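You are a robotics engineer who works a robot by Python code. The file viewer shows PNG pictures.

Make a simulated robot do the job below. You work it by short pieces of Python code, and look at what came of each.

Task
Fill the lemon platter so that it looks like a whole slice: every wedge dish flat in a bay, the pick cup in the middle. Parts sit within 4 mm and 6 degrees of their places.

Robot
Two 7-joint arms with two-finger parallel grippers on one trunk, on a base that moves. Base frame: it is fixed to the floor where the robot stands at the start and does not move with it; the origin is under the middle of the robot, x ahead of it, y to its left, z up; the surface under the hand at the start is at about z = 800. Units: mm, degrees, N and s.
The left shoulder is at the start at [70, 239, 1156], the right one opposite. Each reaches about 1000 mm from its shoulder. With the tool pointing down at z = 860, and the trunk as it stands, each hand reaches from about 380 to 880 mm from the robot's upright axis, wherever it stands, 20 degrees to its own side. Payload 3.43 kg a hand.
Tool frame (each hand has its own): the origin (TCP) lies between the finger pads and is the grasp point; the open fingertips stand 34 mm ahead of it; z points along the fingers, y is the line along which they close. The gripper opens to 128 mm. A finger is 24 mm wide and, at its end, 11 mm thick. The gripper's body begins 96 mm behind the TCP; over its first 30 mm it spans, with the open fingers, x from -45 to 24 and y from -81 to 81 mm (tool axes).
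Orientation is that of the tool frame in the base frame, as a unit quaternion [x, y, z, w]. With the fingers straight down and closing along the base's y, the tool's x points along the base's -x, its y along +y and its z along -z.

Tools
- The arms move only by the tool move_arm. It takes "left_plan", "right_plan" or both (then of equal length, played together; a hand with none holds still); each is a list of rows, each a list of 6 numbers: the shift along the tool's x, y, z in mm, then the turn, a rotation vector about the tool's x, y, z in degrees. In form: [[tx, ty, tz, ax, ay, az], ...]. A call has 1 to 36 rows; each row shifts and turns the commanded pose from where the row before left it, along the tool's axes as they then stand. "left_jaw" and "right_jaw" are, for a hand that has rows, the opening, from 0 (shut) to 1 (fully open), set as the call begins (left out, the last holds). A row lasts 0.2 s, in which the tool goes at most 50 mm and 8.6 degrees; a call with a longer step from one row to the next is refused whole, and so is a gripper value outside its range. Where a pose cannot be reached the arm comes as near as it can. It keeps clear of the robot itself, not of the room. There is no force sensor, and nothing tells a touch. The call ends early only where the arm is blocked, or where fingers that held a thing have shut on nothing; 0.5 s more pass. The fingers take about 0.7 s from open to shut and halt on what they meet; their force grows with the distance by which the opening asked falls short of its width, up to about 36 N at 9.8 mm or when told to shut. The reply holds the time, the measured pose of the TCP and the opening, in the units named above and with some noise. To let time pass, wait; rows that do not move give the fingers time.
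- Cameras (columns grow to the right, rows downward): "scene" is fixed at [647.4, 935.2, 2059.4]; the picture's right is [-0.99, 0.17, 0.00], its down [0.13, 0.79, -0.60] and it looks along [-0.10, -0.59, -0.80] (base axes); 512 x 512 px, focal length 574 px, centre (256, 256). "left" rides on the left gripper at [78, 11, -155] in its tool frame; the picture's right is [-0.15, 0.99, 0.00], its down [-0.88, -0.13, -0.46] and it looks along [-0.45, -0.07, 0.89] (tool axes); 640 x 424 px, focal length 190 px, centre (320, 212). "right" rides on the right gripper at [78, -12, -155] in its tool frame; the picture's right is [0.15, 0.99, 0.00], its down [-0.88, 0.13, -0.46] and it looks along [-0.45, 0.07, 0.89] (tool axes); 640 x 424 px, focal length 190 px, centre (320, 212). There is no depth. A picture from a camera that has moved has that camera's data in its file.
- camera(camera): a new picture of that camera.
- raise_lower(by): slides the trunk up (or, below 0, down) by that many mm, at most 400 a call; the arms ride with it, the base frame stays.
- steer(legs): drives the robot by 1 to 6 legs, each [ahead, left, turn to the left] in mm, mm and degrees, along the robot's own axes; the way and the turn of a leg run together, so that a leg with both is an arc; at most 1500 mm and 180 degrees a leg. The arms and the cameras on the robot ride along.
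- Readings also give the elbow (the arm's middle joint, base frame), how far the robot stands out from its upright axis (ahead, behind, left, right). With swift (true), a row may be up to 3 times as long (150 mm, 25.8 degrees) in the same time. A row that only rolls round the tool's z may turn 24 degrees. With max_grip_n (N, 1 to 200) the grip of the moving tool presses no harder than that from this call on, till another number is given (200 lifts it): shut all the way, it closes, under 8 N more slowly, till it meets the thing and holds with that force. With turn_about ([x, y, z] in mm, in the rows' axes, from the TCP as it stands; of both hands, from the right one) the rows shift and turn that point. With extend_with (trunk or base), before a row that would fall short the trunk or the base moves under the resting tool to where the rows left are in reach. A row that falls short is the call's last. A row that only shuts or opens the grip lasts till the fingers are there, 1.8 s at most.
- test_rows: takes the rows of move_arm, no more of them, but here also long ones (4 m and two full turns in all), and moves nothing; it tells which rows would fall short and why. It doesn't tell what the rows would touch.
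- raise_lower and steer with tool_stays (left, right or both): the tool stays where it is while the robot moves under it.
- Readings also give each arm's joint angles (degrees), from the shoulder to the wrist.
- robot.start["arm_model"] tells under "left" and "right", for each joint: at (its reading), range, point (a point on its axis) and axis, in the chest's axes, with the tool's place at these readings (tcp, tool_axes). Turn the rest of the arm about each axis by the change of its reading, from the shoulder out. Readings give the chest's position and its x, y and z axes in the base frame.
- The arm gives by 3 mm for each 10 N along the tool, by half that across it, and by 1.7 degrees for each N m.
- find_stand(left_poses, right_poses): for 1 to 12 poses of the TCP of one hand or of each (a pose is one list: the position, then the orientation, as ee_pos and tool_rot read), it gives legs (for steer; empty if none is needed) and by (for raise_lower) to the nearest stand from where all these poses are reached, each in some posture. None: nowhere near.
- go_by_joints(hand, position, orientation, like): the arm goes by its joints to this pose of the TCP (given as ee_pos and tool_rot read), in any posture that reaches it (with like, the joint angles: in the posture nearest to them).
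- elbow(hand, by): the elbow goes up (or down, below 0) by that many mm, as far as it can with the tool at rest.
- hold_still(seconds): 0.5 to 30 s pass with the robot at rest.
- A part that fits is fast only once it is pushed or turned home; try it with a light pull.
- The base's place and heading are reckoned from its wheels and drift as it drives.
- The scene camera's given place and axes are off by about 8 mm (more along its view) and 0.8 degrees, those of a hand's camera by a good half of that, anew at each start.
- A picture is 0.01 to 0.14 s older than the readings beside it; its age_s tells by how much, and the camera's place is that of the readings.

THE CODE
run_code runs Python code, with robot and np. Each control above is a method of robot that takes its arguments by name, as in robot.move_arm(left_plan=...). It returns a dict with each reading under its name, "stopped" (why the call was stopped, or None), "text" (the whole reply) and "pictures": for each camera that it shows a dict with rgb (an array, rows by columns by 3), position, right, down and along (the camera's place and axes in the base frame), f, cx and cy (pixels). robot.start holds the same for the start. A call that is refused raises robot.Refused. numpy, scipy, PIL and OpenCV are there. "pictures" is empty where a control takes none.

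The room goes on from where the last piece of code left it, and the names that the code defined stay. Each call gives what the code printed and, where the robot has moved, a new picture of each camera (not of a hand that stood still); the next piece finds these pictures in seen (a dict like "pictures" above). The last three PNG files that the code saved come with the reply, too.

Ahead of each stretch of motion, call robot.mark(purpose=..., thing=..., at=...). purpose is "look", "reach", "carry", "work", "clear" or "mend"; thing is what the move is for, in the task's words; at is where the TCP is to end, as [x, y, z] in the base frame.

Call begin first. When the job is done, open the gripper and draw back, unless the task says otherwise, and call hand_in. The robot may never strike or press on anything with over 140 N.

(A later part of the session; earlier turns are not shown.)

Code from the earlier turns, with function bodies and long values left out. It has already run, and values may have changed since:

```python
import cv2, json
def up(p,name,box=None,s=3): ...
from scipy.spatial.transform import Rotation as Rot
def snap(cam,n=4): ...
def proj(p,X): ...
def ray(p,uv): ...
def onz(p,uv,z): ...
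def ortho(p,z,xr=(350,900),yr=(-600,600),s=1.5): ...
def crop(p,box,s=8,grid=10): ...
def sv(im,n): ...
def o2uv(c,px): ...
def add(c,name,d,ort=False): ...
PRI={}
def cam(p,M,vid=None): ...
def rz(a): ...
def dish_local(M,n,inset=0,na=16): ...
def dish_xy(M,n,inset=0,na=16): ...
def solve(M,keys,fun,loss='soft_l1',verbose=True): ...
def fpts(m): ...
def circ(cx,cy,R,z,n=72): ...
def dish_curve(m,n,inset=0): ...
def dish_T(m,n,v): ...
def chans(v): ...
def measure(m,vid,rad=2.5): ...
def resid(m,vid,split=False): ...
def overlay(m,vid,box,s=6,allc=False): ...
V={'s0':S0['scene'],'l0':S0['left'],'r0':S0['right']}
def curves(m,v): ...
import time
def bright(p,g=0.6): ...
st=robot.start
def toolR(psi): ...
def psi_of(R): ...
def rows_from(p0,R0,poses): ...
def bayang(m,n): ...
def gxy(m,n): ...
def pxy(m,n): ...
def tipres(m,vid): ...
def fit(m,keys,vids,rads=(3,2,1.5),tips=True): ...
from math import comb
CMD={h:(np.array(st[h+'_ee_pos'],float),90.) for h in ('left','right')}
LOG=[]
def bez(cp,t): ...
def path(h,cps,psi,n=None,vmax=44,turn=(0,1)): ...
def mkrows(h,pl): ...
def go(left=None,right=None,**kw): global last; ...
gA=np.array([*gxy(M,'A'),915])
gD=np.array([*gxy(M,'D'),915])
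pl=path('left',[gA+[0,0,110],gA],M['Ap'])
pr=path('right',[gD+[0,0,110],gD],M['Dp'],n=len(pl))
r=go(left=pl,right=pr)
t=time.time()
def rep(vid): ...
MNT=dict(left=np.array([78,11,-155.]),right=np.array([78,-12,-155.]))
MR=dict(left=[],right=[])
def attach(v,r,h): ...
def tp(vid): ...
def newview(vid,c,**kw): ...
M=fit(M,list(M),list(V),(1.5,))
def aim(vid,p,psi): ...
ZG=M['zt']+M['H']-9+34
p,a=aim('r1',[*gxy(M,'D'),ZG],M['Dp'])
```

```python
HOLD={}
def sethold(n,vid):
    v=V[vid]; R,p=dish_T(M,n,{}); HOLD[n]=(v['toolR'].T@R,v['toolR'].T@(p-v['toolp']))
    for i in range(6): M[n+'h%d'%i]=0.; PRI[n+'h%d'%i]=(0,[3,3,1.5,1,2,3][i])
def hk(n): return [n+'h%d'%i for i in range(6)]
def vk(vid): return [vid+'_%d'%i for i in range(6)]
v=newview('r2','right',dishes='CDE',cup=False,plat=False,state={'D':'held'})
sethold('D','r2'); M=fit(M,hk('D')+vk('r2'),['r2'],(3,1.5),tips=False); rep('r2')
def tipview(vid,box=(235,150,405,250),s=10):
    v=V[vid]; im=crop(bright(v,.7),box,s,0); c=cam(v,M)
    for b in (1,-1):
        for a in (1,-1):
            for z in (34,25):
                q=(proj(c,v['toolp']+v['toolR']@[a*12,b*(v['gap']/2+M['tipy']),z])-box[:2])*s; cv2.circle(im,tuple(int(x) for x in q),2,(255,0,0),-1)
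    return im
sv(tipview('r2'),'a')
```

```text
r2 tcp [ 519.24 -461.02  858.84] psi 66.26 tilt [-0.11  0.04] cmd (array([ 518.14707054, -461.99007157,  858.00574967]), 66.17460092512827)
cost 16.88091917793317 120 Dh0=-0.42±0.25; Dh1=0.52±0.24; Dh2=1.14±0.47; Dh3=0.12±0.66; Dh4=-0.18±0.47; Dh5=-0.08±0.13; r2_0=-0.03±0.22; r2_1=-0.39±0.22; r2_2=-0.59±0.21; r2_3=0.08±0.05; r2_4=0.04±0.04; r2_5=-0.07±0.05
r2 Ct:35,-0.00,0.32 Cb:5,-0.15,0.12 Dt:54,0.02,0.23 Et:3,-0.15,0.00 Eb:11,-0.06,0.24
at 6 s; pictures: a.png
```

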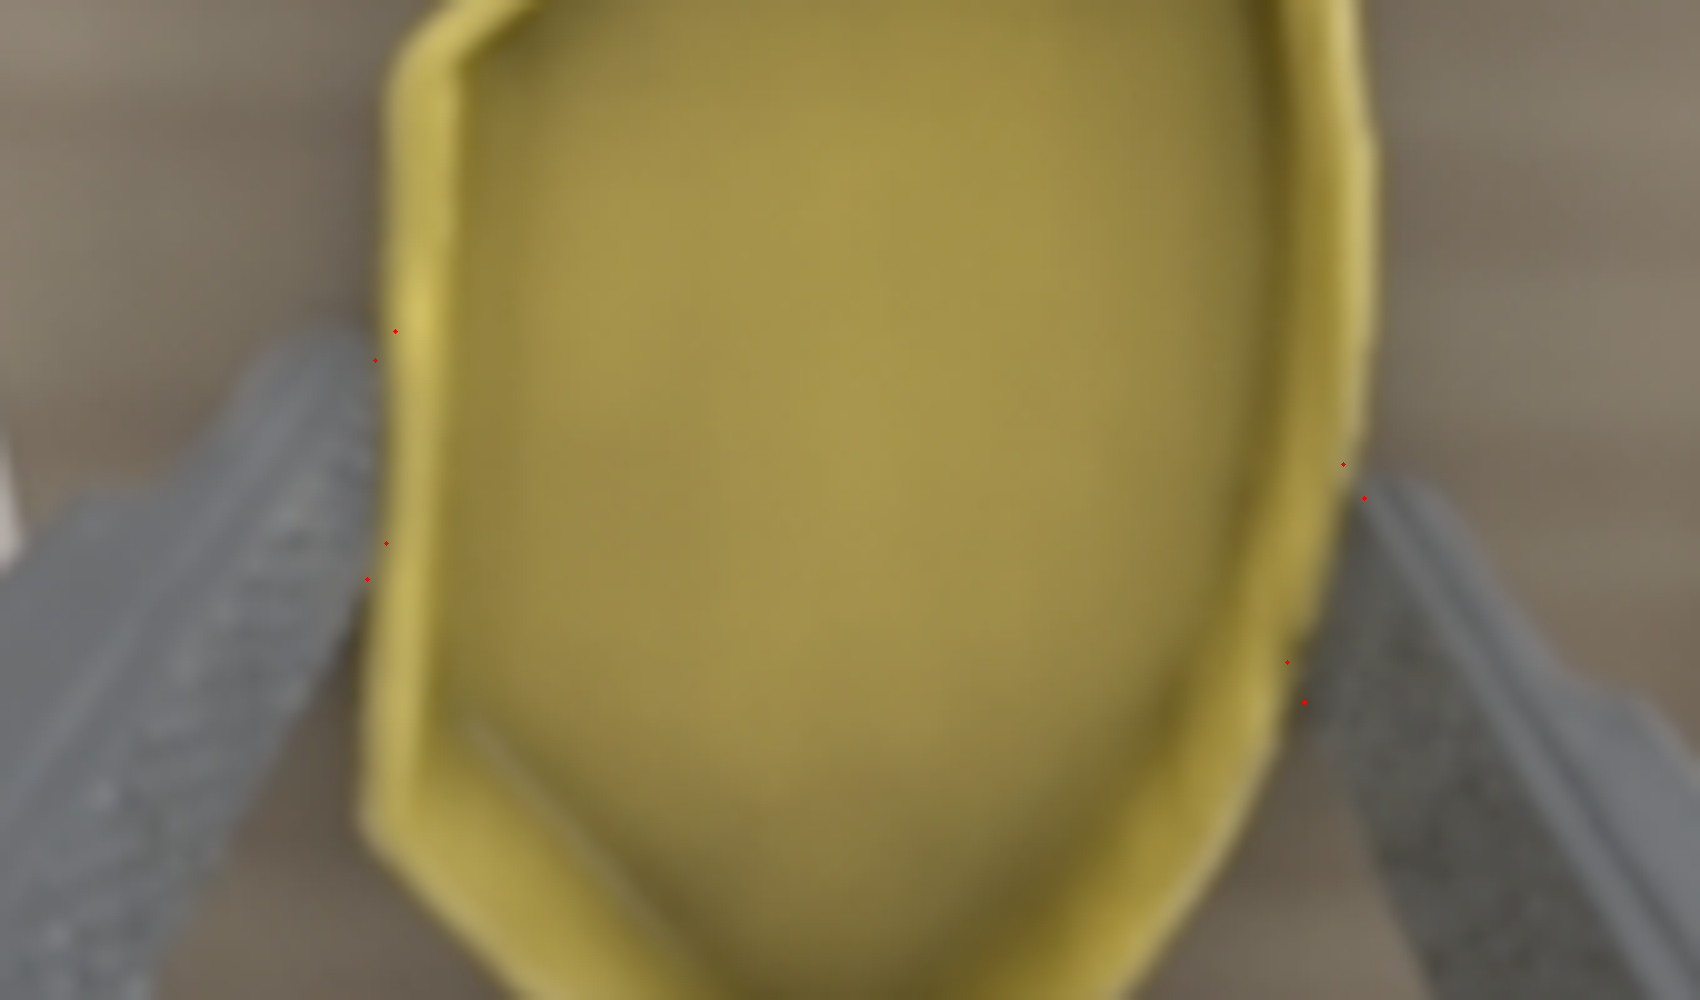

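```python
def carry(n,h,psi,up1=120,up2=80,zh=40):
    pe=np.array([*pxy(M,n),ZG+zh]); p0=CMD[h][0]
    pl=path(h,[p0+[0,0,up1],pe+[0,0,up2],pe],psi,turn=(0.06,0.94))
    t=robot.test_rows(**{h+'_plan':mkrows(h,pl)})['text']; print(len(pl),t)
    if 'every row' in t:
        robot.mark(purpose='carry',thing='wedge dish',at=[float(x) for x in pe]); return go(**{h:pl})
carry('D','right',bayang(M,'D'))
```

```text
16 every row is in reach
stopped: stopped in row 14 (right hand): the held thing left the tool; the commanded pose is now the measured one clock 10.0 chest [4.3, 1.7, 1156.2]
right cmd [564.2 111.2 898.5] 95.58 read [557.3, 35.2, 940.4] 92.75 tilt [-0.34 -0.12] gap 66.2 joints [89.3, 12.2, -85.3, 98.0, -90.2, 94.6, -97.0]
clock: 10.0
left_ee_pos: [658.0, 471.6, 914.5]
left_tool_rot: [-0.087, 0.996, 0.0, -0.002]
left_finger_gap: 128.1
left_joint angles: [88.0, 56.4, -87.0, 80.8, -91.4, 91.2, -145.7]
left_elbow: [333.6, 574.7, 1148.2]
right_ee_pos: [557.3, 35.2, 940.4]
right_tool_rot: [-0.024, 1.0, -0.001, -0.003]
right_finger_gap: 66.2
right_joint angles: [89.3, 12.2, -85.3, 98.0, -90.2, 94.6, -97.0]
right_elbow: [493.7, -298.3, 1153.5]
right joints allow a turn about the tool's z of: [270.0, -70.0]
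trunk travel left (down, up): [-636.0, 304.0]
robot x, y, heading: [1.0, -0.8, 0.0]
stands out: [711.0, 299.0, 651.0, 355.0]
chest position: [4.3, 1.7, 1156.2]
chest axes: [[1.0, 0.0001, -0.0045], [-0.0001, 1.0, -0.0019], [0.0045, 0.0019, 1.0]]
stopped in row 14 (right hand): the held thing left the tool; the commanded pose is now the measured one
at 10 s; pictures: scene, right
```

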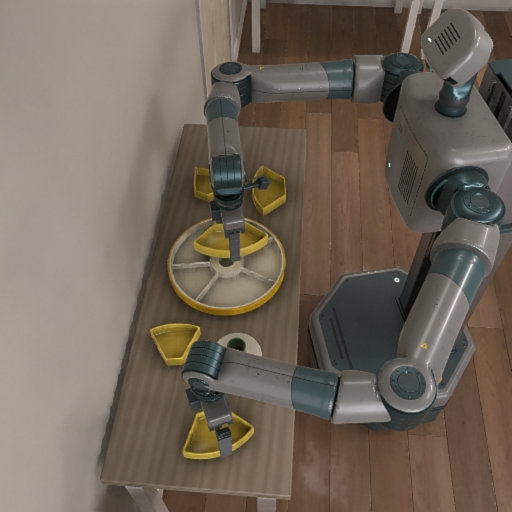

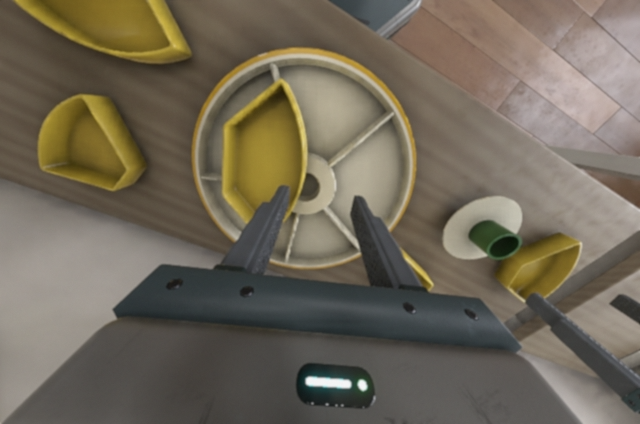

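```python
v=newview('r3','right',dishes='ACDE',state={'D':'1'},pst='1',skip=('Pib','Psb','Phb'))
CMD['right']=(v['toolp'].copy(),psi_of(v['toolR']))
newview('s3','scene',dishes='BDE',cup=False,state={'D':'1'},pst='1',polys=[[(183,338),(230,338),(230,400),(183,400)],[(207,100),(246,100),(246,232),(241,235),(241,263),(228,263),(228,235),(218,232)],[(245,175),(272,175),(272,192),(245,192)]])
sv(crop(V['r3'],(180,35,440,280),6,10),'a'); sv(crop(V['s3'],(160,160,300,325),8,10),'b')
c=cam(V['r3'],M); print(onz(c,[(284,78),(223,124),(222,193)],M['zt']+M['Hs']+M['H']))
```

```text
r3 tcp [558.39  36.24 940.93] psi 92.78 tilt [-0.17 -0.26] cmd (array([564.17492901, 111.24123449, 898.5163782 ]), 95.57523647996817)
[[453.46066664 -23.38707708 860.34033822]
 [508.88692838 -85.47998907 860.34033822]
 [593.35656907 -89.42938926 860.34033822]]
at 13 s; pictures: a.png, b.png
```

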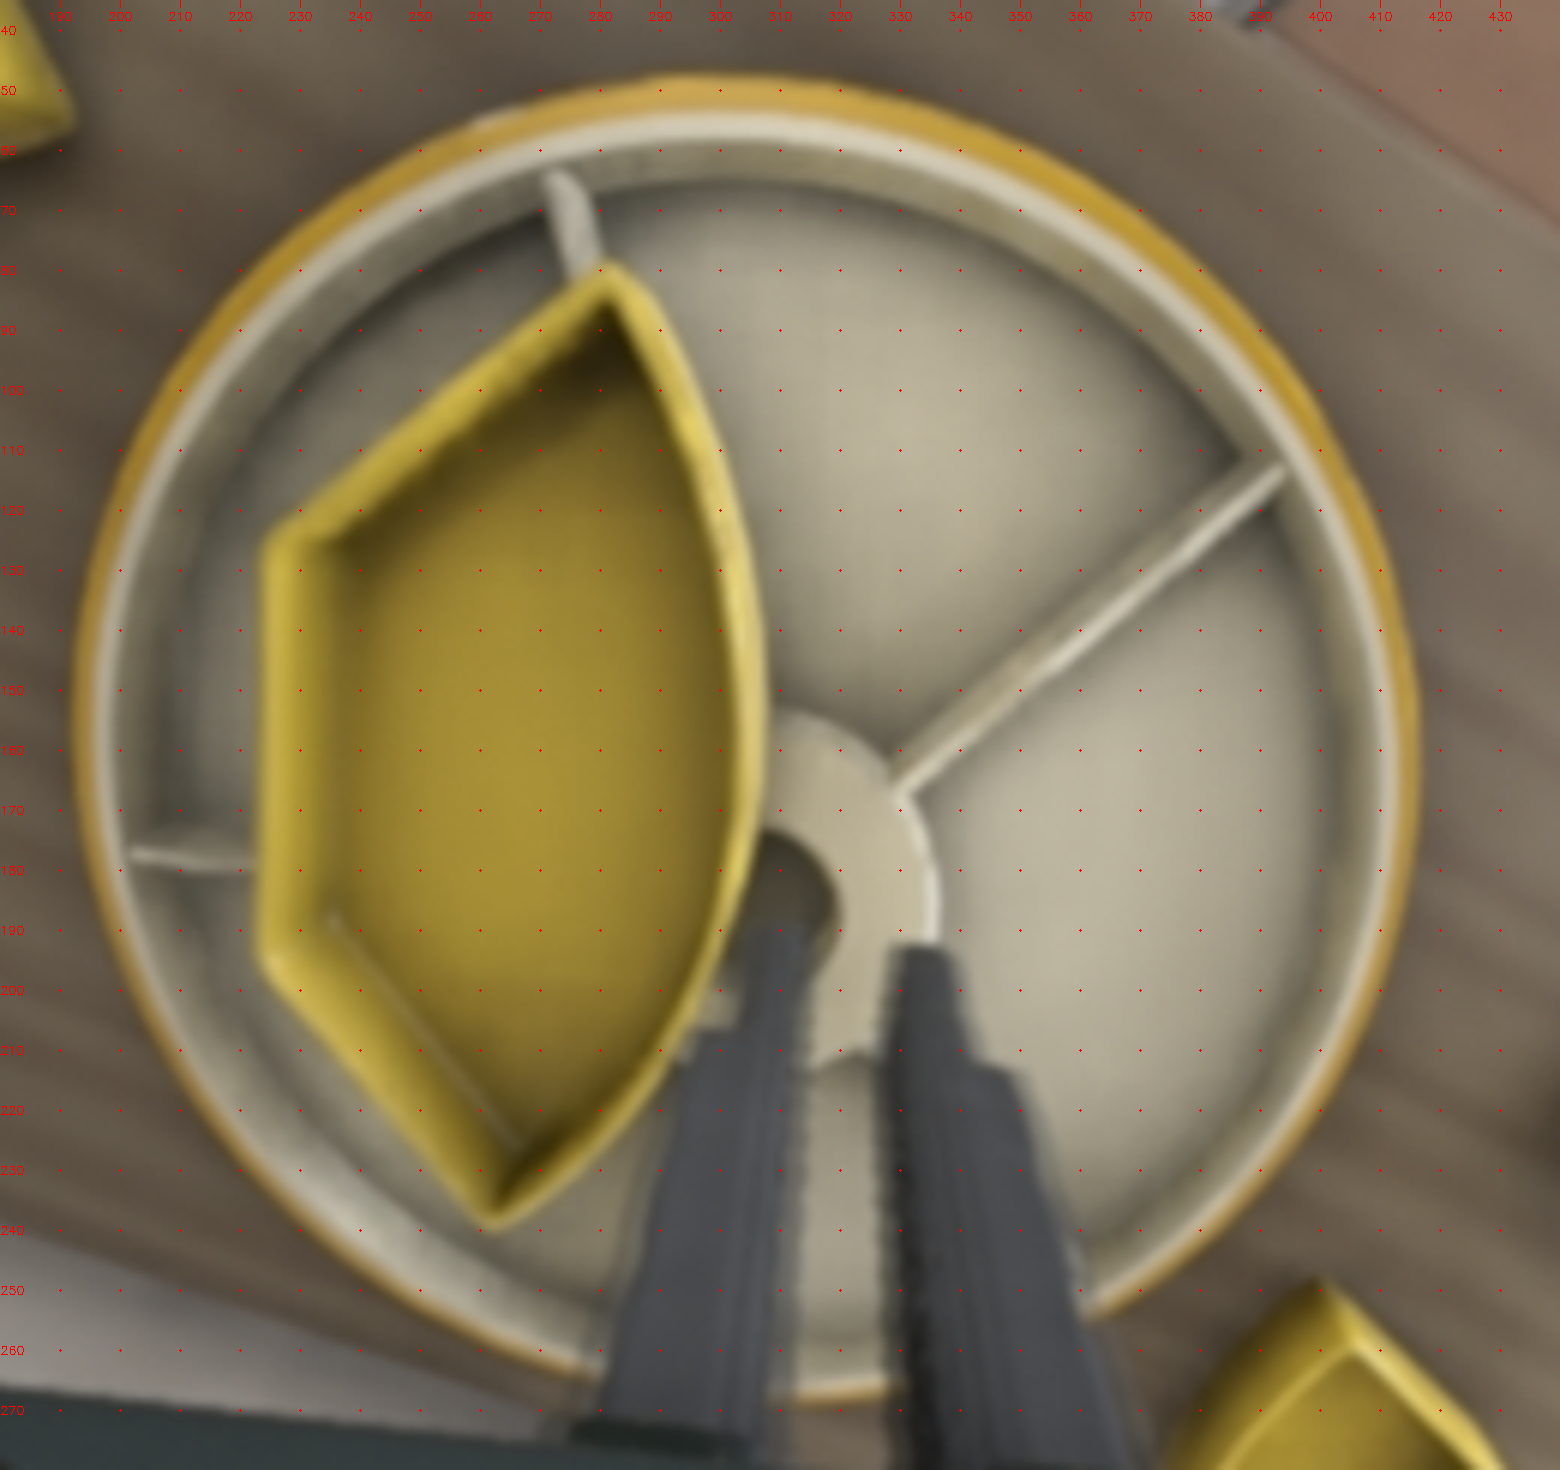

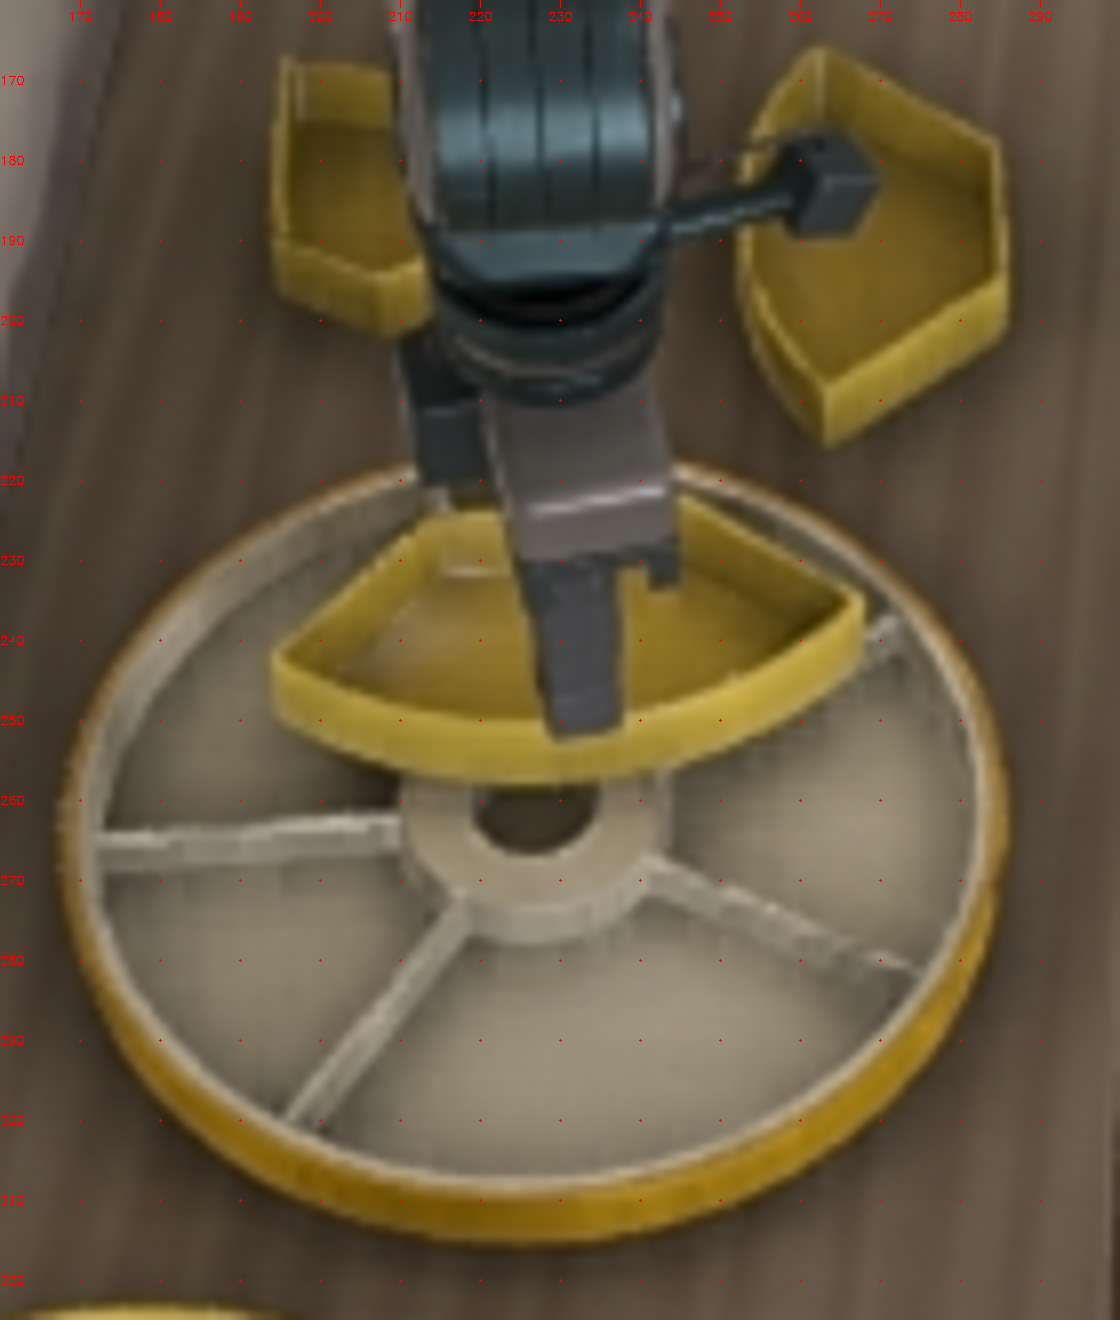

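```python
v=newview('r3','right',dishes='ACDE',state={'D':'1'},pst='1',skip=('Psb','Phb'))
newview('s3','scene',dishes='BDE',cup=False,state={'D':'1'},pst='1',polys=V['s3']['polys'])
ph=87.3; mid=np.array([551.1,-87.4])-rz(ph)@[M['Dd'],0]
M.update(D1x=mid[0],D1y=mid[1],D1p=ph,D1z=26.5,Px1=M['Px'],Py1=M['Py'],Pa1=0.)
M=fit(M,['D1x','D1y','D1p','D1z','Px1','Py1','Pa1']+vk('r3'),['r3','s3'],(4,2.5,1.5),tips=False); rep('r3');rep('s3')
sv(overlay(M,'r3',(180,35,440,280),6,1),'a'); sv(crop(bright(V['r3']),(280,170,360,280),12,5),'b')
```

```text
r3 tcp [558.66  35.11 940.33] psi 92.77 tilt [-0.21 -0.31] cmd (array([558.39352047,  36.23872768, 940.92642698]), np.float64(92.78335097779782))
cost 99.02524336922322 732 D1x=549.31±0.62; D1y=-131.43±0.31; D1p=87.53±0.20; D1z=30.90±0.50; Px1=573.51±0.10; Py1=15.78±0.11; Pa1=0.16±0.10; r3_0=1.36±0.18; r3_1=-0.25±0.21; r3_2=-1.31±0.07; r3_3=0.11±0.04; r3_4=0.09±0.02; r3_5=0.00±0.02
r3 At:26,-0.16,0.35 Ab:8,0.08,0.58 Ct:37,0.06,0.18 Cb:18,-0.10,0.19 Dt:47,-0.03,0.24 Et:9,-0.32,0.24 Eb:18,0.08,0.21 Pot:62,0.01,0.23 Pm:62,0.15,0.25 Pib:31,0.52,0.59 Pht:2,-0.43,0.00 Pc:5,-0.06,0.07 Pst:12,-0.04,0.20 Kb:12,-0.00,0.09 St:15,-0.01,0.19
s3 Bt:23,-0.03,0.09 Bb:20,0.05,0.13 Dt:24,0.13,0.16 Et:22,0.10,0.21 Eb:24,0.20,0.30 Pot:31,-0.32,0.13 Pob:32,0.05,0.15 Pm:63,-0.07,0.25 Pit:31,0.03,0.19 Pib:15,0.09,0.56 Pht:1,-0.16,0.00 Phb:14,-0.04,0.47 Pc:5,0.13,0.10 Pst:29,0.16,0.24 Psb:28,-0.01,0.17
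at 13 s; pictures: a.png, b.png
```

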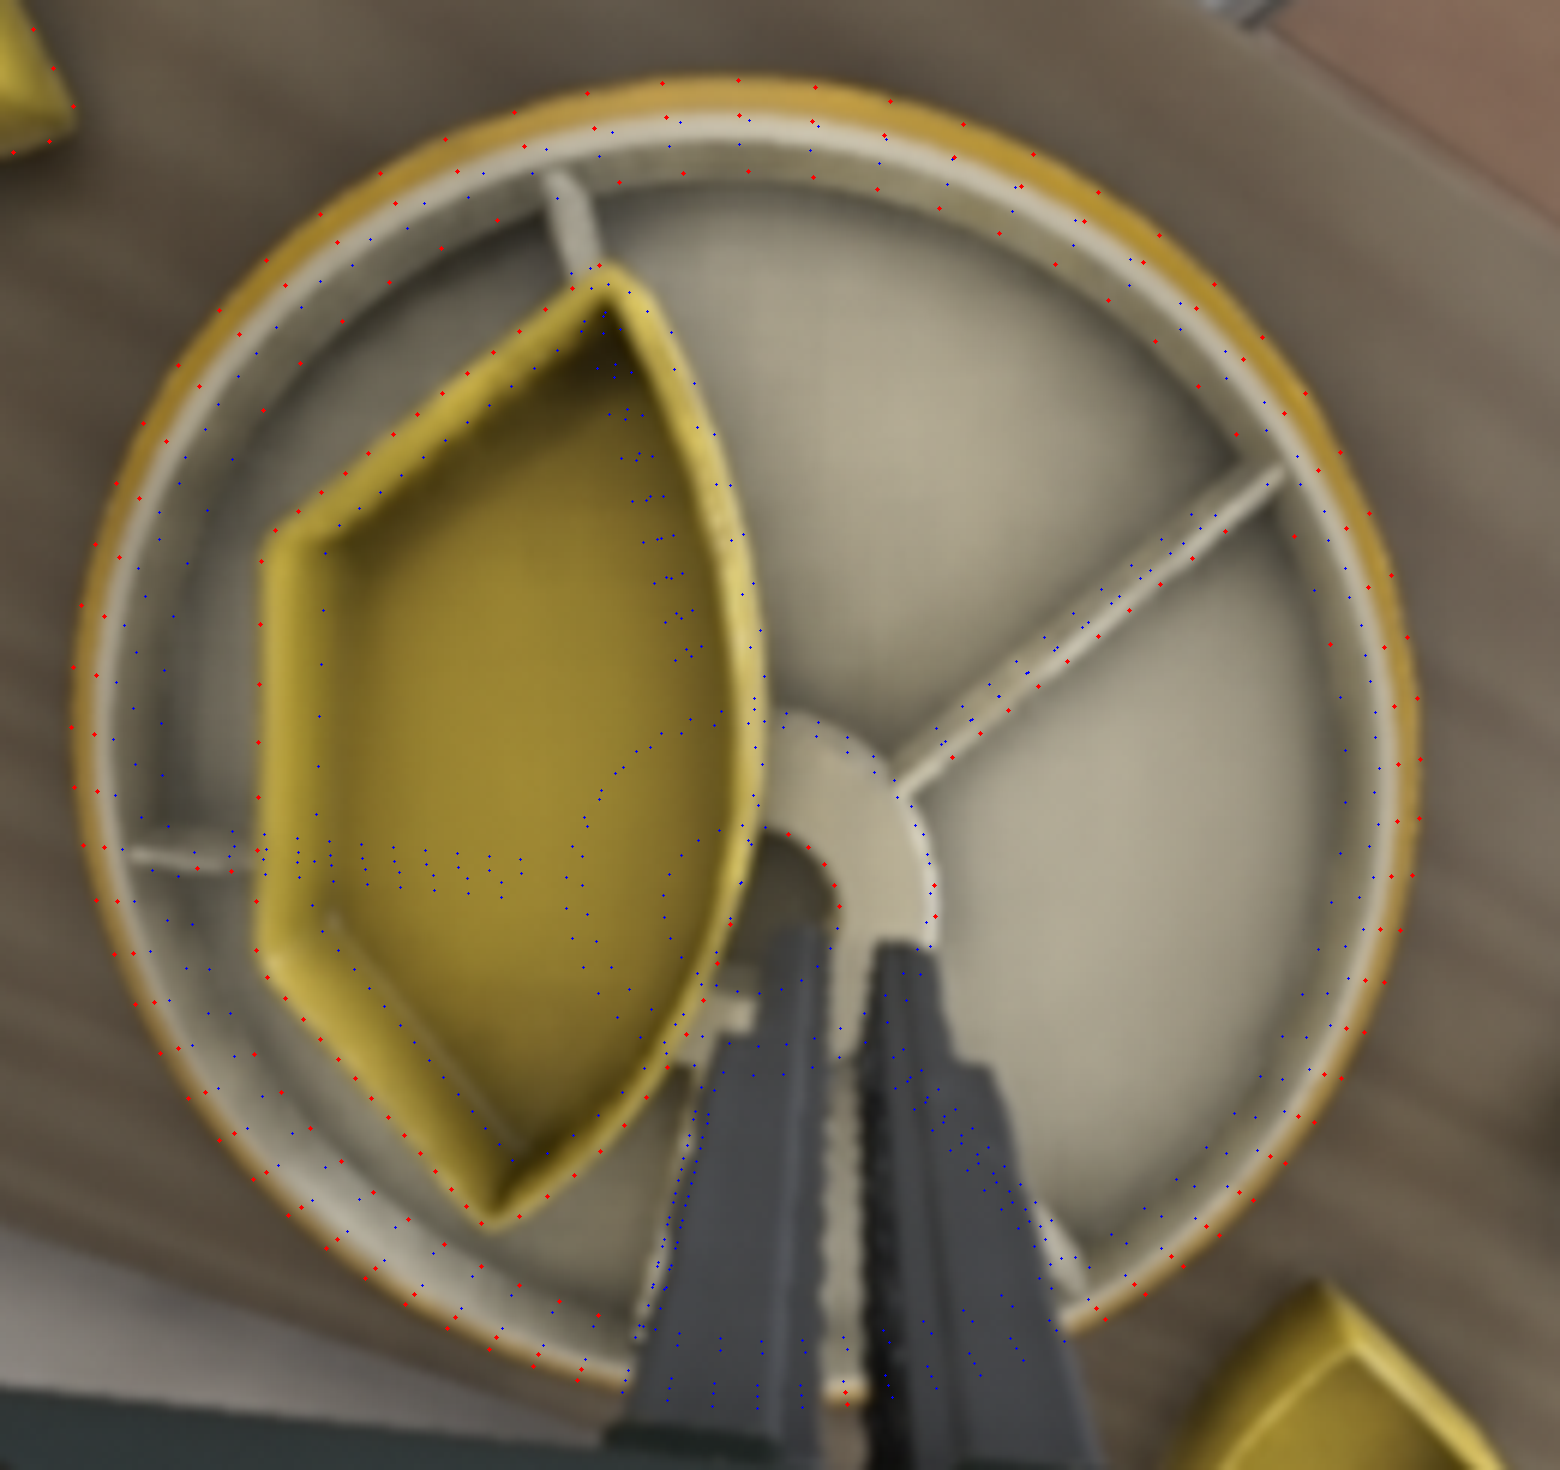

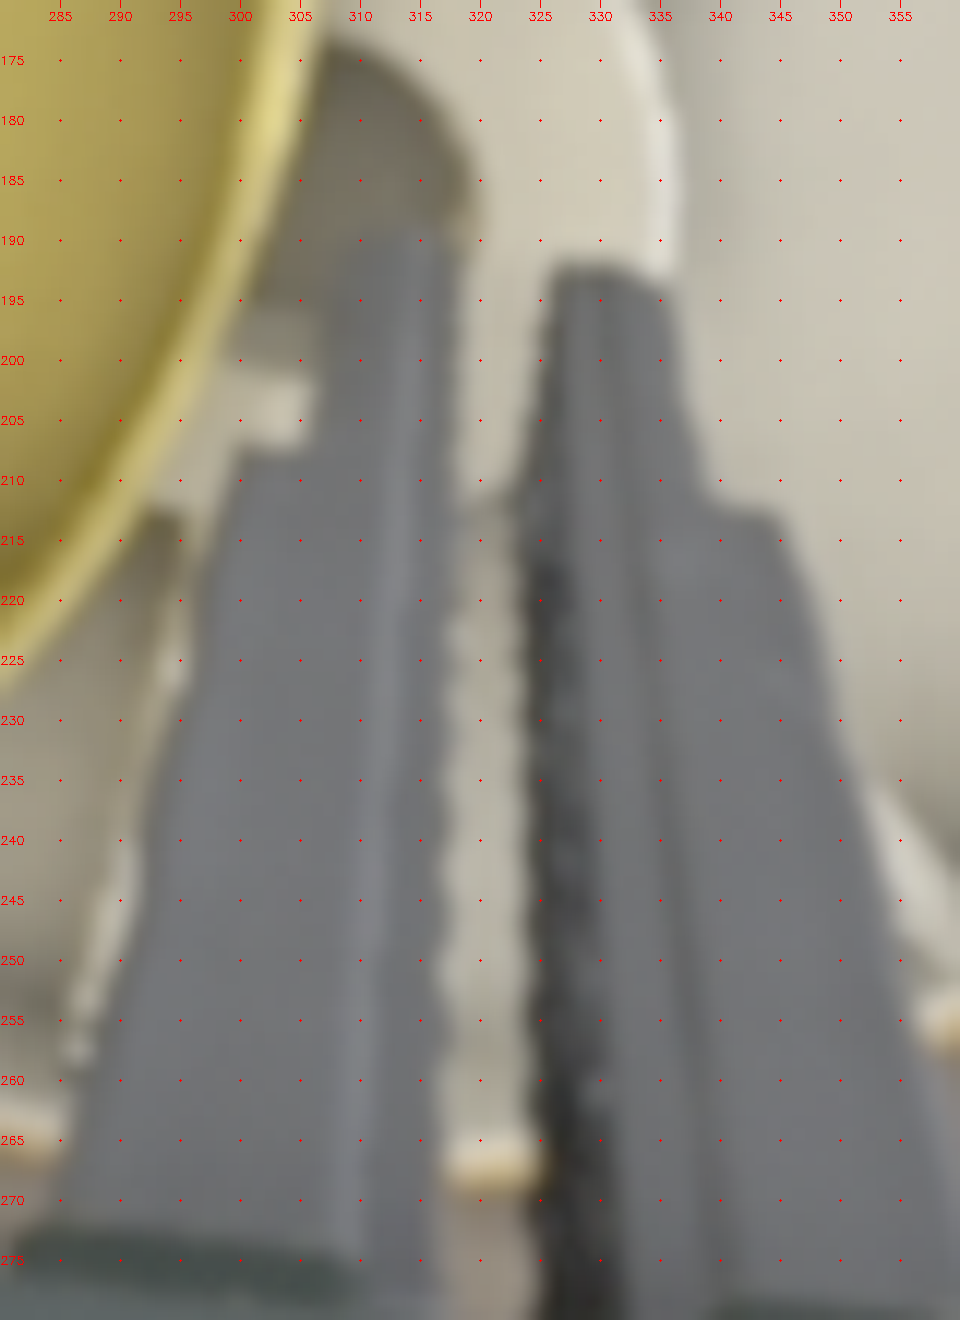

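```python
r=robot.hold_still(seconds=0.5); last=r; print(r['text'])
v=newview('r3','right',dishes='ACDE',state={'D':'1'},pst='1',skip=('Psb','Phb'))
sv(crop(bright(V['r3']),(280,170,360,280),12,5),'b')
PRI['Pa1']=(0,1)
t=time.time();M=fit(M,list(M),list(V),(2,1.5));print(time.time()-t)
for vid in V: rep(vid)
R,p=dish_T(M,'D',V['r2']); print('dish top in tool',V['r2']['toolR'].T@(p+R@[95,0,M['H']]-V['r2']['toolp']))
```

```text
clock: 13.0
left_ee_pos: [658.0, 471.5, 914.6]
left_tool_rot: [-0.087, 0.996, 0.0, -0.002]
left_finger_gap: 128.1
left_joint angles: [88.0, 56.4, -87.0, 80.9, -91.4, 91.2, -145.7]
left_elbow: [333.6, 574.7, 1148.2]
right_ee_pos: [557.3, 35.3, 940.5]
right_tool_rot: [-0.023, 1.0, -0.002, -0.003]
right_finger_gap: 0.0
right_joint angles: [89.3, 12.0, -85.4, 97.8, -90.1, 94.8, -97.0]
right_elbow: [495.2, -297.9, 1150.8]
trunk travel left (down, up): [-636.0, 304.0]
robot x, y, heading: [1.0, -0.8, 0.0]
stands out: [711.0, 299.0, 651.0, 354.0]
chest position: [4.3, 1.6, 1156.2]
chest axes: [[1.0, 0.0, -0.0045], [0.0, 1.0, -0.0017], [0.0045, 0.0017, 1.0]]
r3 tcp [558.58  36.27 941.42] psi 92.79 tilt [-0.39 -0.23] cmd (array([558.39352047,  36.23872768, 940.92642698]), np.float64(92.78335097779782))
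cost 370.6103450589667 3436 zt=804.64±1.21; H=29.04±0.22; Rd=144.86±0.63; g=3.69±0.41; Ax=678.57±0.78; Ay=375.45±0.80; Ap=99.95±0.14; Aa=35.80±0.12; Ad=47.02±0.69; Bx=742.91±0.83; By=331.79±0.81; Bp=263.37±0.18; Ba=26.79±0.12; Bd=46.67±0.67; Cx=645.33±0.80; Cy=-204.39±0.64; Cp=230.56±0.12; Ca=30.91±0.10; Cd=46.52±0.66; Dx=481.13±0.80; Dy=-549.21±0.78; Dp=66.18±0.12; Da=46.13±0.11; Dd=46.54±0.66; Ex=319.38±0.88; Ey=-214.60±0.43; Ep=-9.05±0.10; Ea=39.90±0.10; Ed=45.93±0.67; scene0=6.35±1.78; scene1=-4.05±1.65; scene2=-0.98±1.75; scene3=0.42±0.05; scene4=-0.36±0.06; scene5=0.34±0.06; left0=2.19±0.39; left1=4.00±0.67; left2=3.66±1.24; left3=0.38±0.09; left4=0.21±0.07; left5=0.21±0.08; right0=0.02±0.34; right1=-3.05±0.63; right2=1.73±1.20; right3=0.19±0.07; right4=-0.11±0.05; right5=-0.08±0.05; Px=573.94±0.64; Py=15.93±0.34; Ro=157.05±0.18; Rm=151.99±0.20; Ri=147.50±0.21; Hp=28.07±0.19; Hf=8.11±0.38; Rh=45.16±0.27; Hh=25.79±0.53; Rc=21.09±0.29; Hs=26.17±0.40; ts=4.68±0.41; s0=-4.12±0.14; s1=49.69±0.14; s2=141.45±0.13; s3=203.37±0.15; s4=275.52±0.13; Kx=588.38±0.69; Ky=299.91±0.44; Kr=22.07±0.25; Kz=38.09±0.44; Kh=35.03±0.75; Sx=588.33±0.69; Sy=300.17±0.45; Sr=58.06±0.22; Sz=34.26±0.35; scenebiasy=0.10±0.04; scenebiasb=0.37±0.06; scenebiasl=-0.08±0.07; leftbiasy=0.10±0.05; leftbiasb=0.13±0.09; leftbiasl=-0.15±0.09; rightbiasy=0.15±0.06; rightbiasb=0.49±0.10; rightbiasl=0.14±0.10; Hb=3.60±0.25; tipy=0.76±0.50; tipz=32.86±1.24; l0_0=-0.14±0.32; l0_1=0.34±0.34; l0_2=0.08±0.32; l0_3=-0.06±0.07; l0_4=-0.03±0.07; l0_5=0.06±0.07; r0_0=-0.12±0.31; r0_1=0.03±0.34; r0_2=0.99±0.27; r0_3=-0.08±0.06; r0_4=-0.00±0.05; r0_5=-0.03±0.05; l1_0=0.06±0.35; l1_1=-0.08±0.35; l1_2=-0.04±0.33; l1_3=0.06±0.08; l1_4=0.02±0.08; l1_5=-0.05±0.07; r1_0=-0.40±0.31; r1_1=0.30±0.33; r1_2=-0.41±0.28; r1_3=-0.09±0.06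; r1_4=0.01±0.06; r1_5=0.06±0.05; r2_0=-0.09±0.26; r2_1=-0.10±0.26; r2_2=-0.33±0.25; r2_3=0.01±0.05; r2_4=0.02±0.05; r2_5=-0.03±0.05; Dh0=-1.09±0.73; Dh1=0.50±0.82; Dh2=0.77±1.17; Dh3=0.20±0.67; Dh4=-0.17±0.52; Dh5=-0.07±0.14; r3_0=0.37±0.25; r3_1=-0.07±0.25; r3_2=0.04±0.23; r3_3=0.05±0.05; r3_4=-0.03±0.04; r3_5=0.01±0.05; D1x=549.98±0.88; D1y=-131.33±0.79; D1p=87.54±0.21; D1z=30.82±0.57; Px1=573.90±0.65; Py1=15.82±0.35; Pa1=0.04±0.11
22.486801147460938
s0 At:36,0.02,0.15 Ab:23,-0.06,0.08 Bt:23,0.01,0.08 Bb:36,0.11,0.16 Ct:37,-0.06,0.17 Cb:22,0.01,0.18 Dt:22,0.02,0.10 Db:18,-0.10,0.12 Pot:24,-0.49,0.08 Pob:24,0.10,0.15 Pm:47,-0.05,0.25 Pit:24,0.03,0.17 Pib:22,0.18,0.18 Pht:18,0.03,0.20 Phb:15,0.10,0.45 Pc:12,0.03,0.14 Pst:41,0.04,0.26 Psb:41,0.15,0.44 Kt:12,-0.22,0.11 Kb:12,-0.30,0.18 St:19,0.05,0.13
l0 At:20,0.13,0.20 Ab:13,-0.04,0.16 Bt:22,-0.04,0.18 Bb:30,0.40,0.46 Ct:37,0.01,0.11 Cb:22,0.13,0.22 Dt:36,-0.04,0.25 Db:23,-0.25,0.31 Et:30,0.01,0.12 Eb:29,0.14,0.28 Pot:46,-0.24,0.12 Pob:17,0.11,0.25 Pm:63,-0.05,0.20 Pit:16,0.04,0.18 Pib:29,-0.06,0.47 Pht:9,-0.06,0.20 Phb:15,-0.13,0.23 Pc:9,0.07,0.11 Pst:45,0.09,0.35 Psb:43,-0.02,0.20 St:11,-0.03,0.18
r0 At:11,0.18,0.35 Ab:25,0.22,0.35 Bt:19,0.03,0.44 Bb:5,0.47,0.21 Ct:26,-0.06,0.23 Cb:33,0.02,0.35 Dt:34,-0.03,0.18 Db:12,0.28,0.10 Et:59,-0.22,0.17 Pot:37,-0.48,0.28 Pob:25,0.49,0.39 Pm:61,-0.26,0.32 Pit:25,0.15,0.26 Pht:10,0.17,0.25 Pc:8,-0.09,0.10 Pst:10,-0.25,0.18 Kb:12,-0.04,0.18 St:16,0.18,0.37
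s1 Bt:23,-0.03,0.09 Bb:20,0.03,0.14 Ct:37,-0.11,0.20 Cb:22,0.08,0.18 Dt:25,-0.02,0.18 Db:23,-0.07,0.10 Et:34,0.01,0.17 Eb:25,0.11,0.27 Pot:40,-0.44,0.10 Pob:32,0.14,0.15 Pm:72,-0.05,0.25 Pit:31,0.08,0.14 Pib:30,0.06,0.42 Pht:18,0.03,0.18 Phb:14,0.15,0.41 Pc:12,0.03,0.14 Pst:49,-0.01,0.25 Psb:46,0.21,0.38
l1 At:45,0.01,0.13 Ab:14,-0.01,0.09 Bt:35,-0.08,0.10 Bb:21,-0.12,0.15 Pot:2,0.31,0.00 Pob:20,0.08,0.36 Pm:19,0.17,0.18 Pit:17,-0.37,0.47 Pib:3,0.52,0.39 Pst:4,-0.31,0.05 Psb:2,0.40,1.05 Kb:11,0.09,0.13 St:17,-0.08,0.16
r1 Ct:33,0.03,0.21 Cb:7,0.18,0.26 Dt:45,0.02,0.16 Db:14,0.00,0.11 Et:14,-0.08,0.33 Eb:14,0.20,0.14 Pot:4,-0.12,0.05 Pob:19,0.02,0.35 Pm:20,0.30,0.14 Pit:16,-0.31,0.54 Pst:5,-0.25,0.10
r2 Ct:35,0.04,0.20 Cb:5,-0.05,0.08 Dt:54,0.02,0.23 Et:3,-0.18,0.00 Eb:11,0.00,0.16
r3 At:25,-0.12,0.29 Ab:9,-0.02,0.56 Ct:37,-0.01,0.16 Cb:20,-0.00,0.19 Dt:47,-0.01,0.19 Et:9,-0.11,0.21 Eb:18,0.05,0.17 Pot:63,-0.00,0.21 Pm:63,0.06,0.19 Pib:33,0.14,0.52 Pht:4,-0.20,0.10 Pc:5,-0.18,0.17 Pst:33,-0.03,0.28 Kt:4,0.22,0.27 Kb:12,0.12,0.13 St:16,0.02,0.21
s3 Bt:23,-0.03,0.09 Bb:20,0.03,0.13 Dt:24,0.06,0.16 Et:22,0.08,0.19 Eb:24,0.14,0.29 Pot:31,-0.37,0.12 Pob:32,0.10,0.14 Pm:63,-0.05,0.23 Pit:31,0.06,0.16 Pib:15,-0.02,0.52 Pht:1,-0.20,0.00 Phb:13,-0.07,0.24 Pc:5,0.13,0.10 Pst:29,0.13,0.23 Psb:28,0.01,0.14
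dish top in tool [-1.35092888 -0.68738437 26.18484337]
at 13 s; pictures: scene, right, b.png
```

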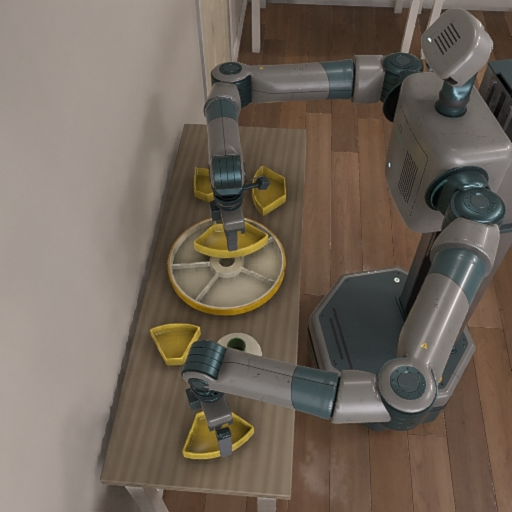

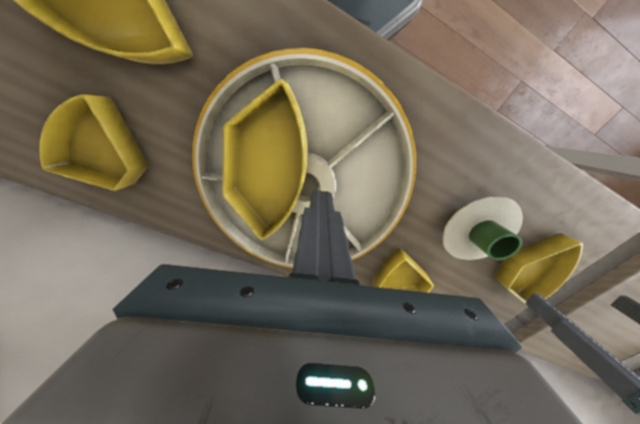

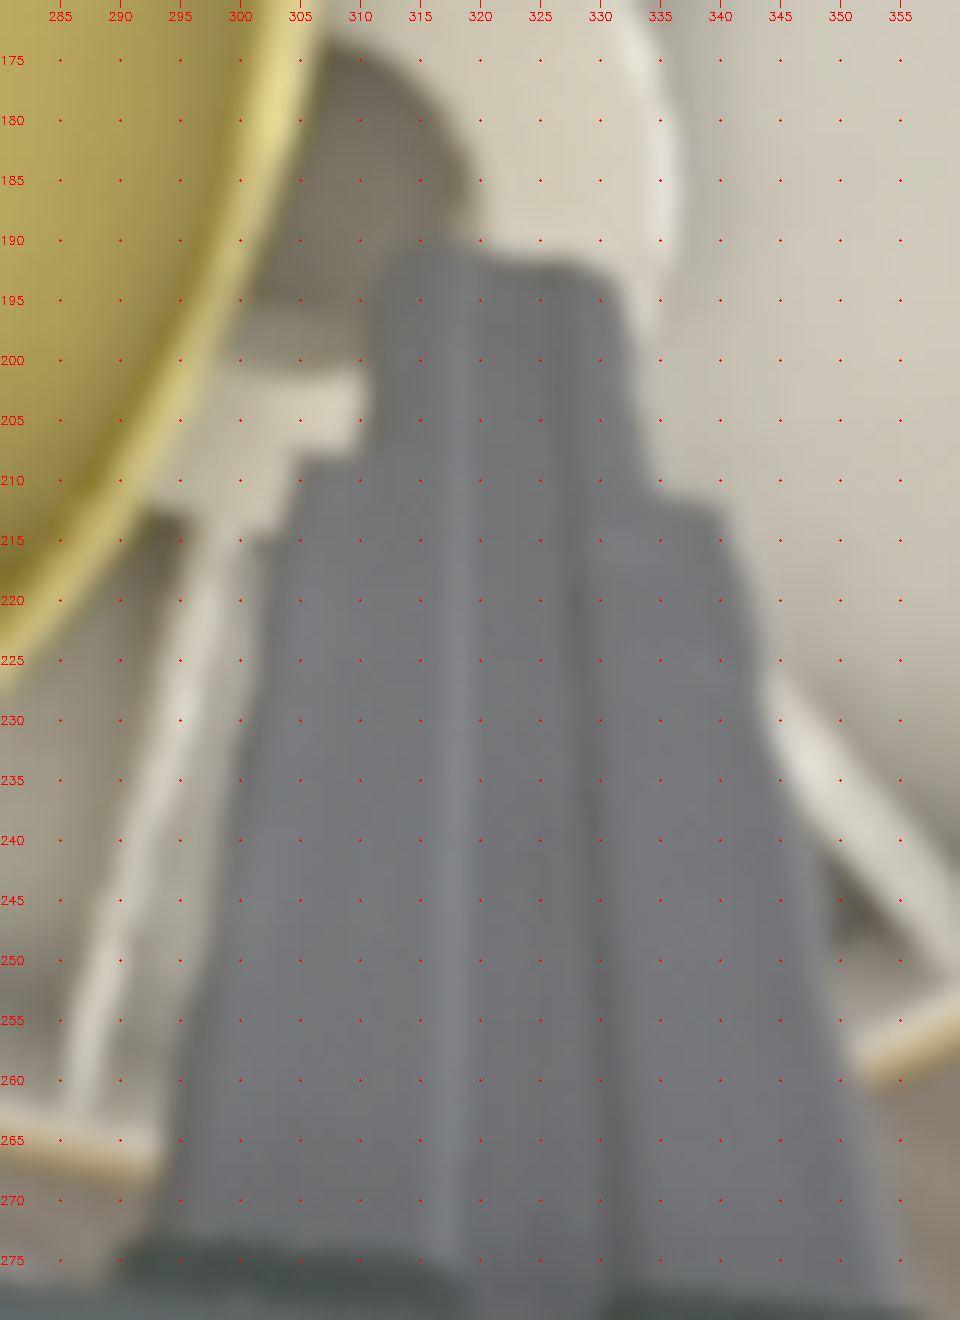

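```python
TOPZ=18.
def gxy(m,n,s=''): return np.array([m[n+s+'x'],m[n+s+'y']])+rz(m[n+s+'p'])@[(m['Rd']+m[n+'d'])/2,0]
v=V['r3']; CMD['right']=(v['toolp'].copy(),psi_of(v['toolR']))
p=np.array([*gxy(M,'D','1'),M['zt']+M['D1z']+M['H']+TOPZ]); a=M['D1p']; print(p,a)
pl=path('right',[p+[0,0,62],p+[0,0,62],p],a,n=8)
rows=rows_from(v['toolp'],v['toolR'],[(q,toolR(b)) for q,b in pl]); print(np.round([q for q,b in pl]))
robot.mark(purpose='mend',thing='widest wedge dish',at=[float(x) for x in p])
last=robot.move_arm(right_plan=rows,right_jaw=1,max_grip_n=200); CMD['right']=pl[-1]; print(last['stopped'],last['right_ee_pos'],last['right_finger_gap'])
v=newview('r4','right',dishes='CDE',state={'D':'1'},pst='1',skip=('Psb','Phb'),cup=False)
m=fit(M,['D1x','D1y','D1p','D1z']+vk('r4'),['r4'],(3,1.5),tips=False); rep('r4')
R,pp=dish_T(m,'D',v); print('dish top in tool',v['toolR'].T@(pp+R@[95.7,0,M['H']]-v['toolp']))
```

```text
[554.08697613 -35.71674519 882.49398624] 87.54019836349288
[[558.  28. 942.]
 [557.  11. 942.]
 [556.  -7. 942.]
 [555. -23. 939.]
 [554. -33. 925.]
 [554. -35. 908.]
 [554. -36. 891.]
 [554. -36. 882.]]
None [553.0, -36.8, 881.7] 127.9
r4 tcp [554.24 -36.77 882.74] psi 87.59 tilt [0.23 0.2 ] cmd (array([554.08697613, -35.71674519, 882.49398624]), 87.54019836349288)
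cost 36.554631405539546 268 D1x=550.99±0.31; D1y=-131.36±0.15; D1p=87.87±0.17; D1z=30.93±0.33; r4_0=0.62±0.15; r4_1=-0.60±0.18; r4_2=0.11±0.07; r4_3=0.09±0.04; r4_4=0.08±0.02; r4_5=0.08±0.02
r4 Ct:37,-0.99,0.57 Cb:16,0.99,0.56 Dt:42,-0.17,1.26 Et:10,-1.96,0.29 Eb:18,0.20,1.29 Pot:45,0.60,1.25 Pm:44,0.33,0.81 Pib:22,0.70,1.38 Pht:8,0.12,0.68 Pc:1,0.12,0.00 Pst:19,0.07,0.64
dish top in tool [-0.19104112  0.9860582  18.14534546]
at 16 s; pictures: scene, right
```

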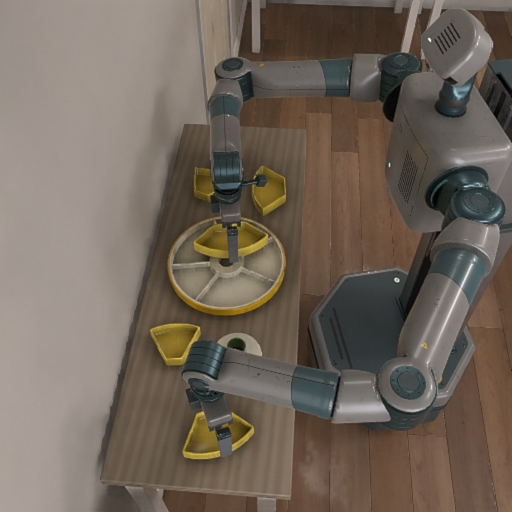

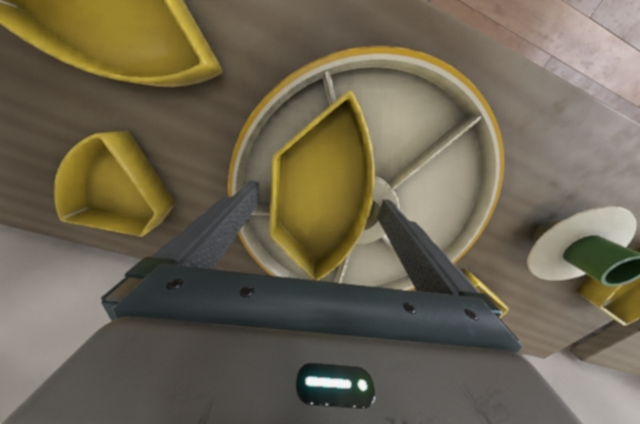

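```python
M=m
go(right=[CMD['right']],right_jaw=0)
def sethold(n,vid,s=''):
    v=V[vid]; R,p=dish_T(M,n,{'state':{n:s}}); HOLD[n]=(v['toolR'].T@R,v['toolR'].T@(p-v['toolp']))
    for i in range(6): M[n+'h%d'%i]=0.; PRI[n+'h%d'%i]=(0,[3,3,3,1,2,3][i])
def heldinfo(n,vid):
    v=V[vid]; R,pp=dish_T(M,n,v); print('dish top in tool',(v['toolR'].T@(pp+R@[95.7,0,M['H']]-v['toolp'])).round(2),'apex',pp.round(2),'head',np.degrees(np.arctan2(R[1,0],R[0,0])).round(2),'tilt',np.degrees(R[:2,2]).round(2))
v=newview('r5','right',dishes='CDE',state={'D':'held'},pst='1',skip=('Psb','Phb'),cup=False)
sethold('D','r5','1'); M=fit(M,hk('D')+vk('r5'),['r5'],(3,1.5),tips=False); heldinfo('D','r5')
if 92<last['right_finger_gap']<101:
    ZG=M['zt']+M['H']+TOPZ
    carry('D','right',bayang(M,'D'),up1=40,up2=15,zh=42)
    v=newview('r6','right',dishes='ABCDE',state={'D':'held'},pst='1',skip=('Psb','Phb','Kt'))
    M=fit(M,hk('D')+vk('r6'),['r6'],(4,2,1.5),tips=False); heldinfo('D','r6'); rep('r6')
    sv(overlay(M,'r6',(120,40,440,290),5,0),'a')
```

```text
stopped: None clock 16.8 chest [4.3, 1.2, 1156.2]
right cmd [554.1 -35.7 882.5] 87.54 read [552.9, -38.3, 882.2] 87.59 tilt [ 0.23 -0.12] gap 97.7 joints [84.1, 22.0, -87.8, 105.8, -95.7, 91.3, -94.0]
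r5 tcp [554.28 -37.89 881.03] psi 87.61 tilt [0.09 0.03] cmd (array([554.08697613, -35.71674519, 882.49398624]), 87.54019836349288)
cost 45.08762867162603 289 Dh0=0.24±0.17; Dh1=-0.80±0.14; Dh2=0.91±0.39; Dh3=-0.02±0.67; Dh4=-0.98±0.47; Dh5=0.28±0.13; r5_0=0.86±0.15; r5_1=0.06±0.18; r5_2=-1.26±0.07; r5_3=0.01±0.04; r5_4=0.07±0.02; r5_5=0.09±0.02
dish top in tool [ 0.31  1.37 17.34] apex [ 550.53 -132.14  834.63] head 87.59 tilt [-0.98  0.02]
5 every row is in reach
stopped: None clock 18.4 chest [4.4, 1.7, 1156.2]
right cmd [564.7 111.2 893.7] 95.57 read [564.6, 107.9, 892.5] 95.5 tilt [0.33 0.25] gap 97.7 joints [85.6, 2.7, -87.8, 88.3, -95.0, 91.5, -100.1]
r6 tcp [566.21 108.96 893.31] psi 95.53 tilt [0.35 0.15] cmd (array([564.66192727, 111.18094687, 893.67336725]), 95.56632187286462)
cost 93.27889265665313 289 Dh0=1.14±0.23; Dh1=-0.44±0.15; Dh2=1.53±0.43; Dh3=-1.03±0.71; Dh4=-1.27±0.50; Dh5=0.29±0.15; r6_0=1.38±0.14; r6_1=-0.77±0.19; r6_2=-1.30±0.07; r6_3=0.09±0.04; r6_4=0.05±0.02; r6_5=0.10±0.03
dish top in tool [ 1.28  1.48 17.93] apex [574.83  15.75 844.51] head 95.52 tilt [-1.43 -1.25]
r6 At:18,0.25,0.39 Ab:10,0.12,0.74 Bb:18,0.10,0.33 Cb:16,-0.53,0.30 Dt:46,0.01,0.28 Pot:37,0.11,0.60 Pm:35,-0.05,0.31 Pib:23,0.17,0.90 Pht:14,0.05,0.14 Pc:9,0.16,0.25 Pst:30,-0.43,0.29 Kb:11,0.30,0.12 St:10,0.10,0.28
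at 18 s; pictures: scene, right, a.png
```

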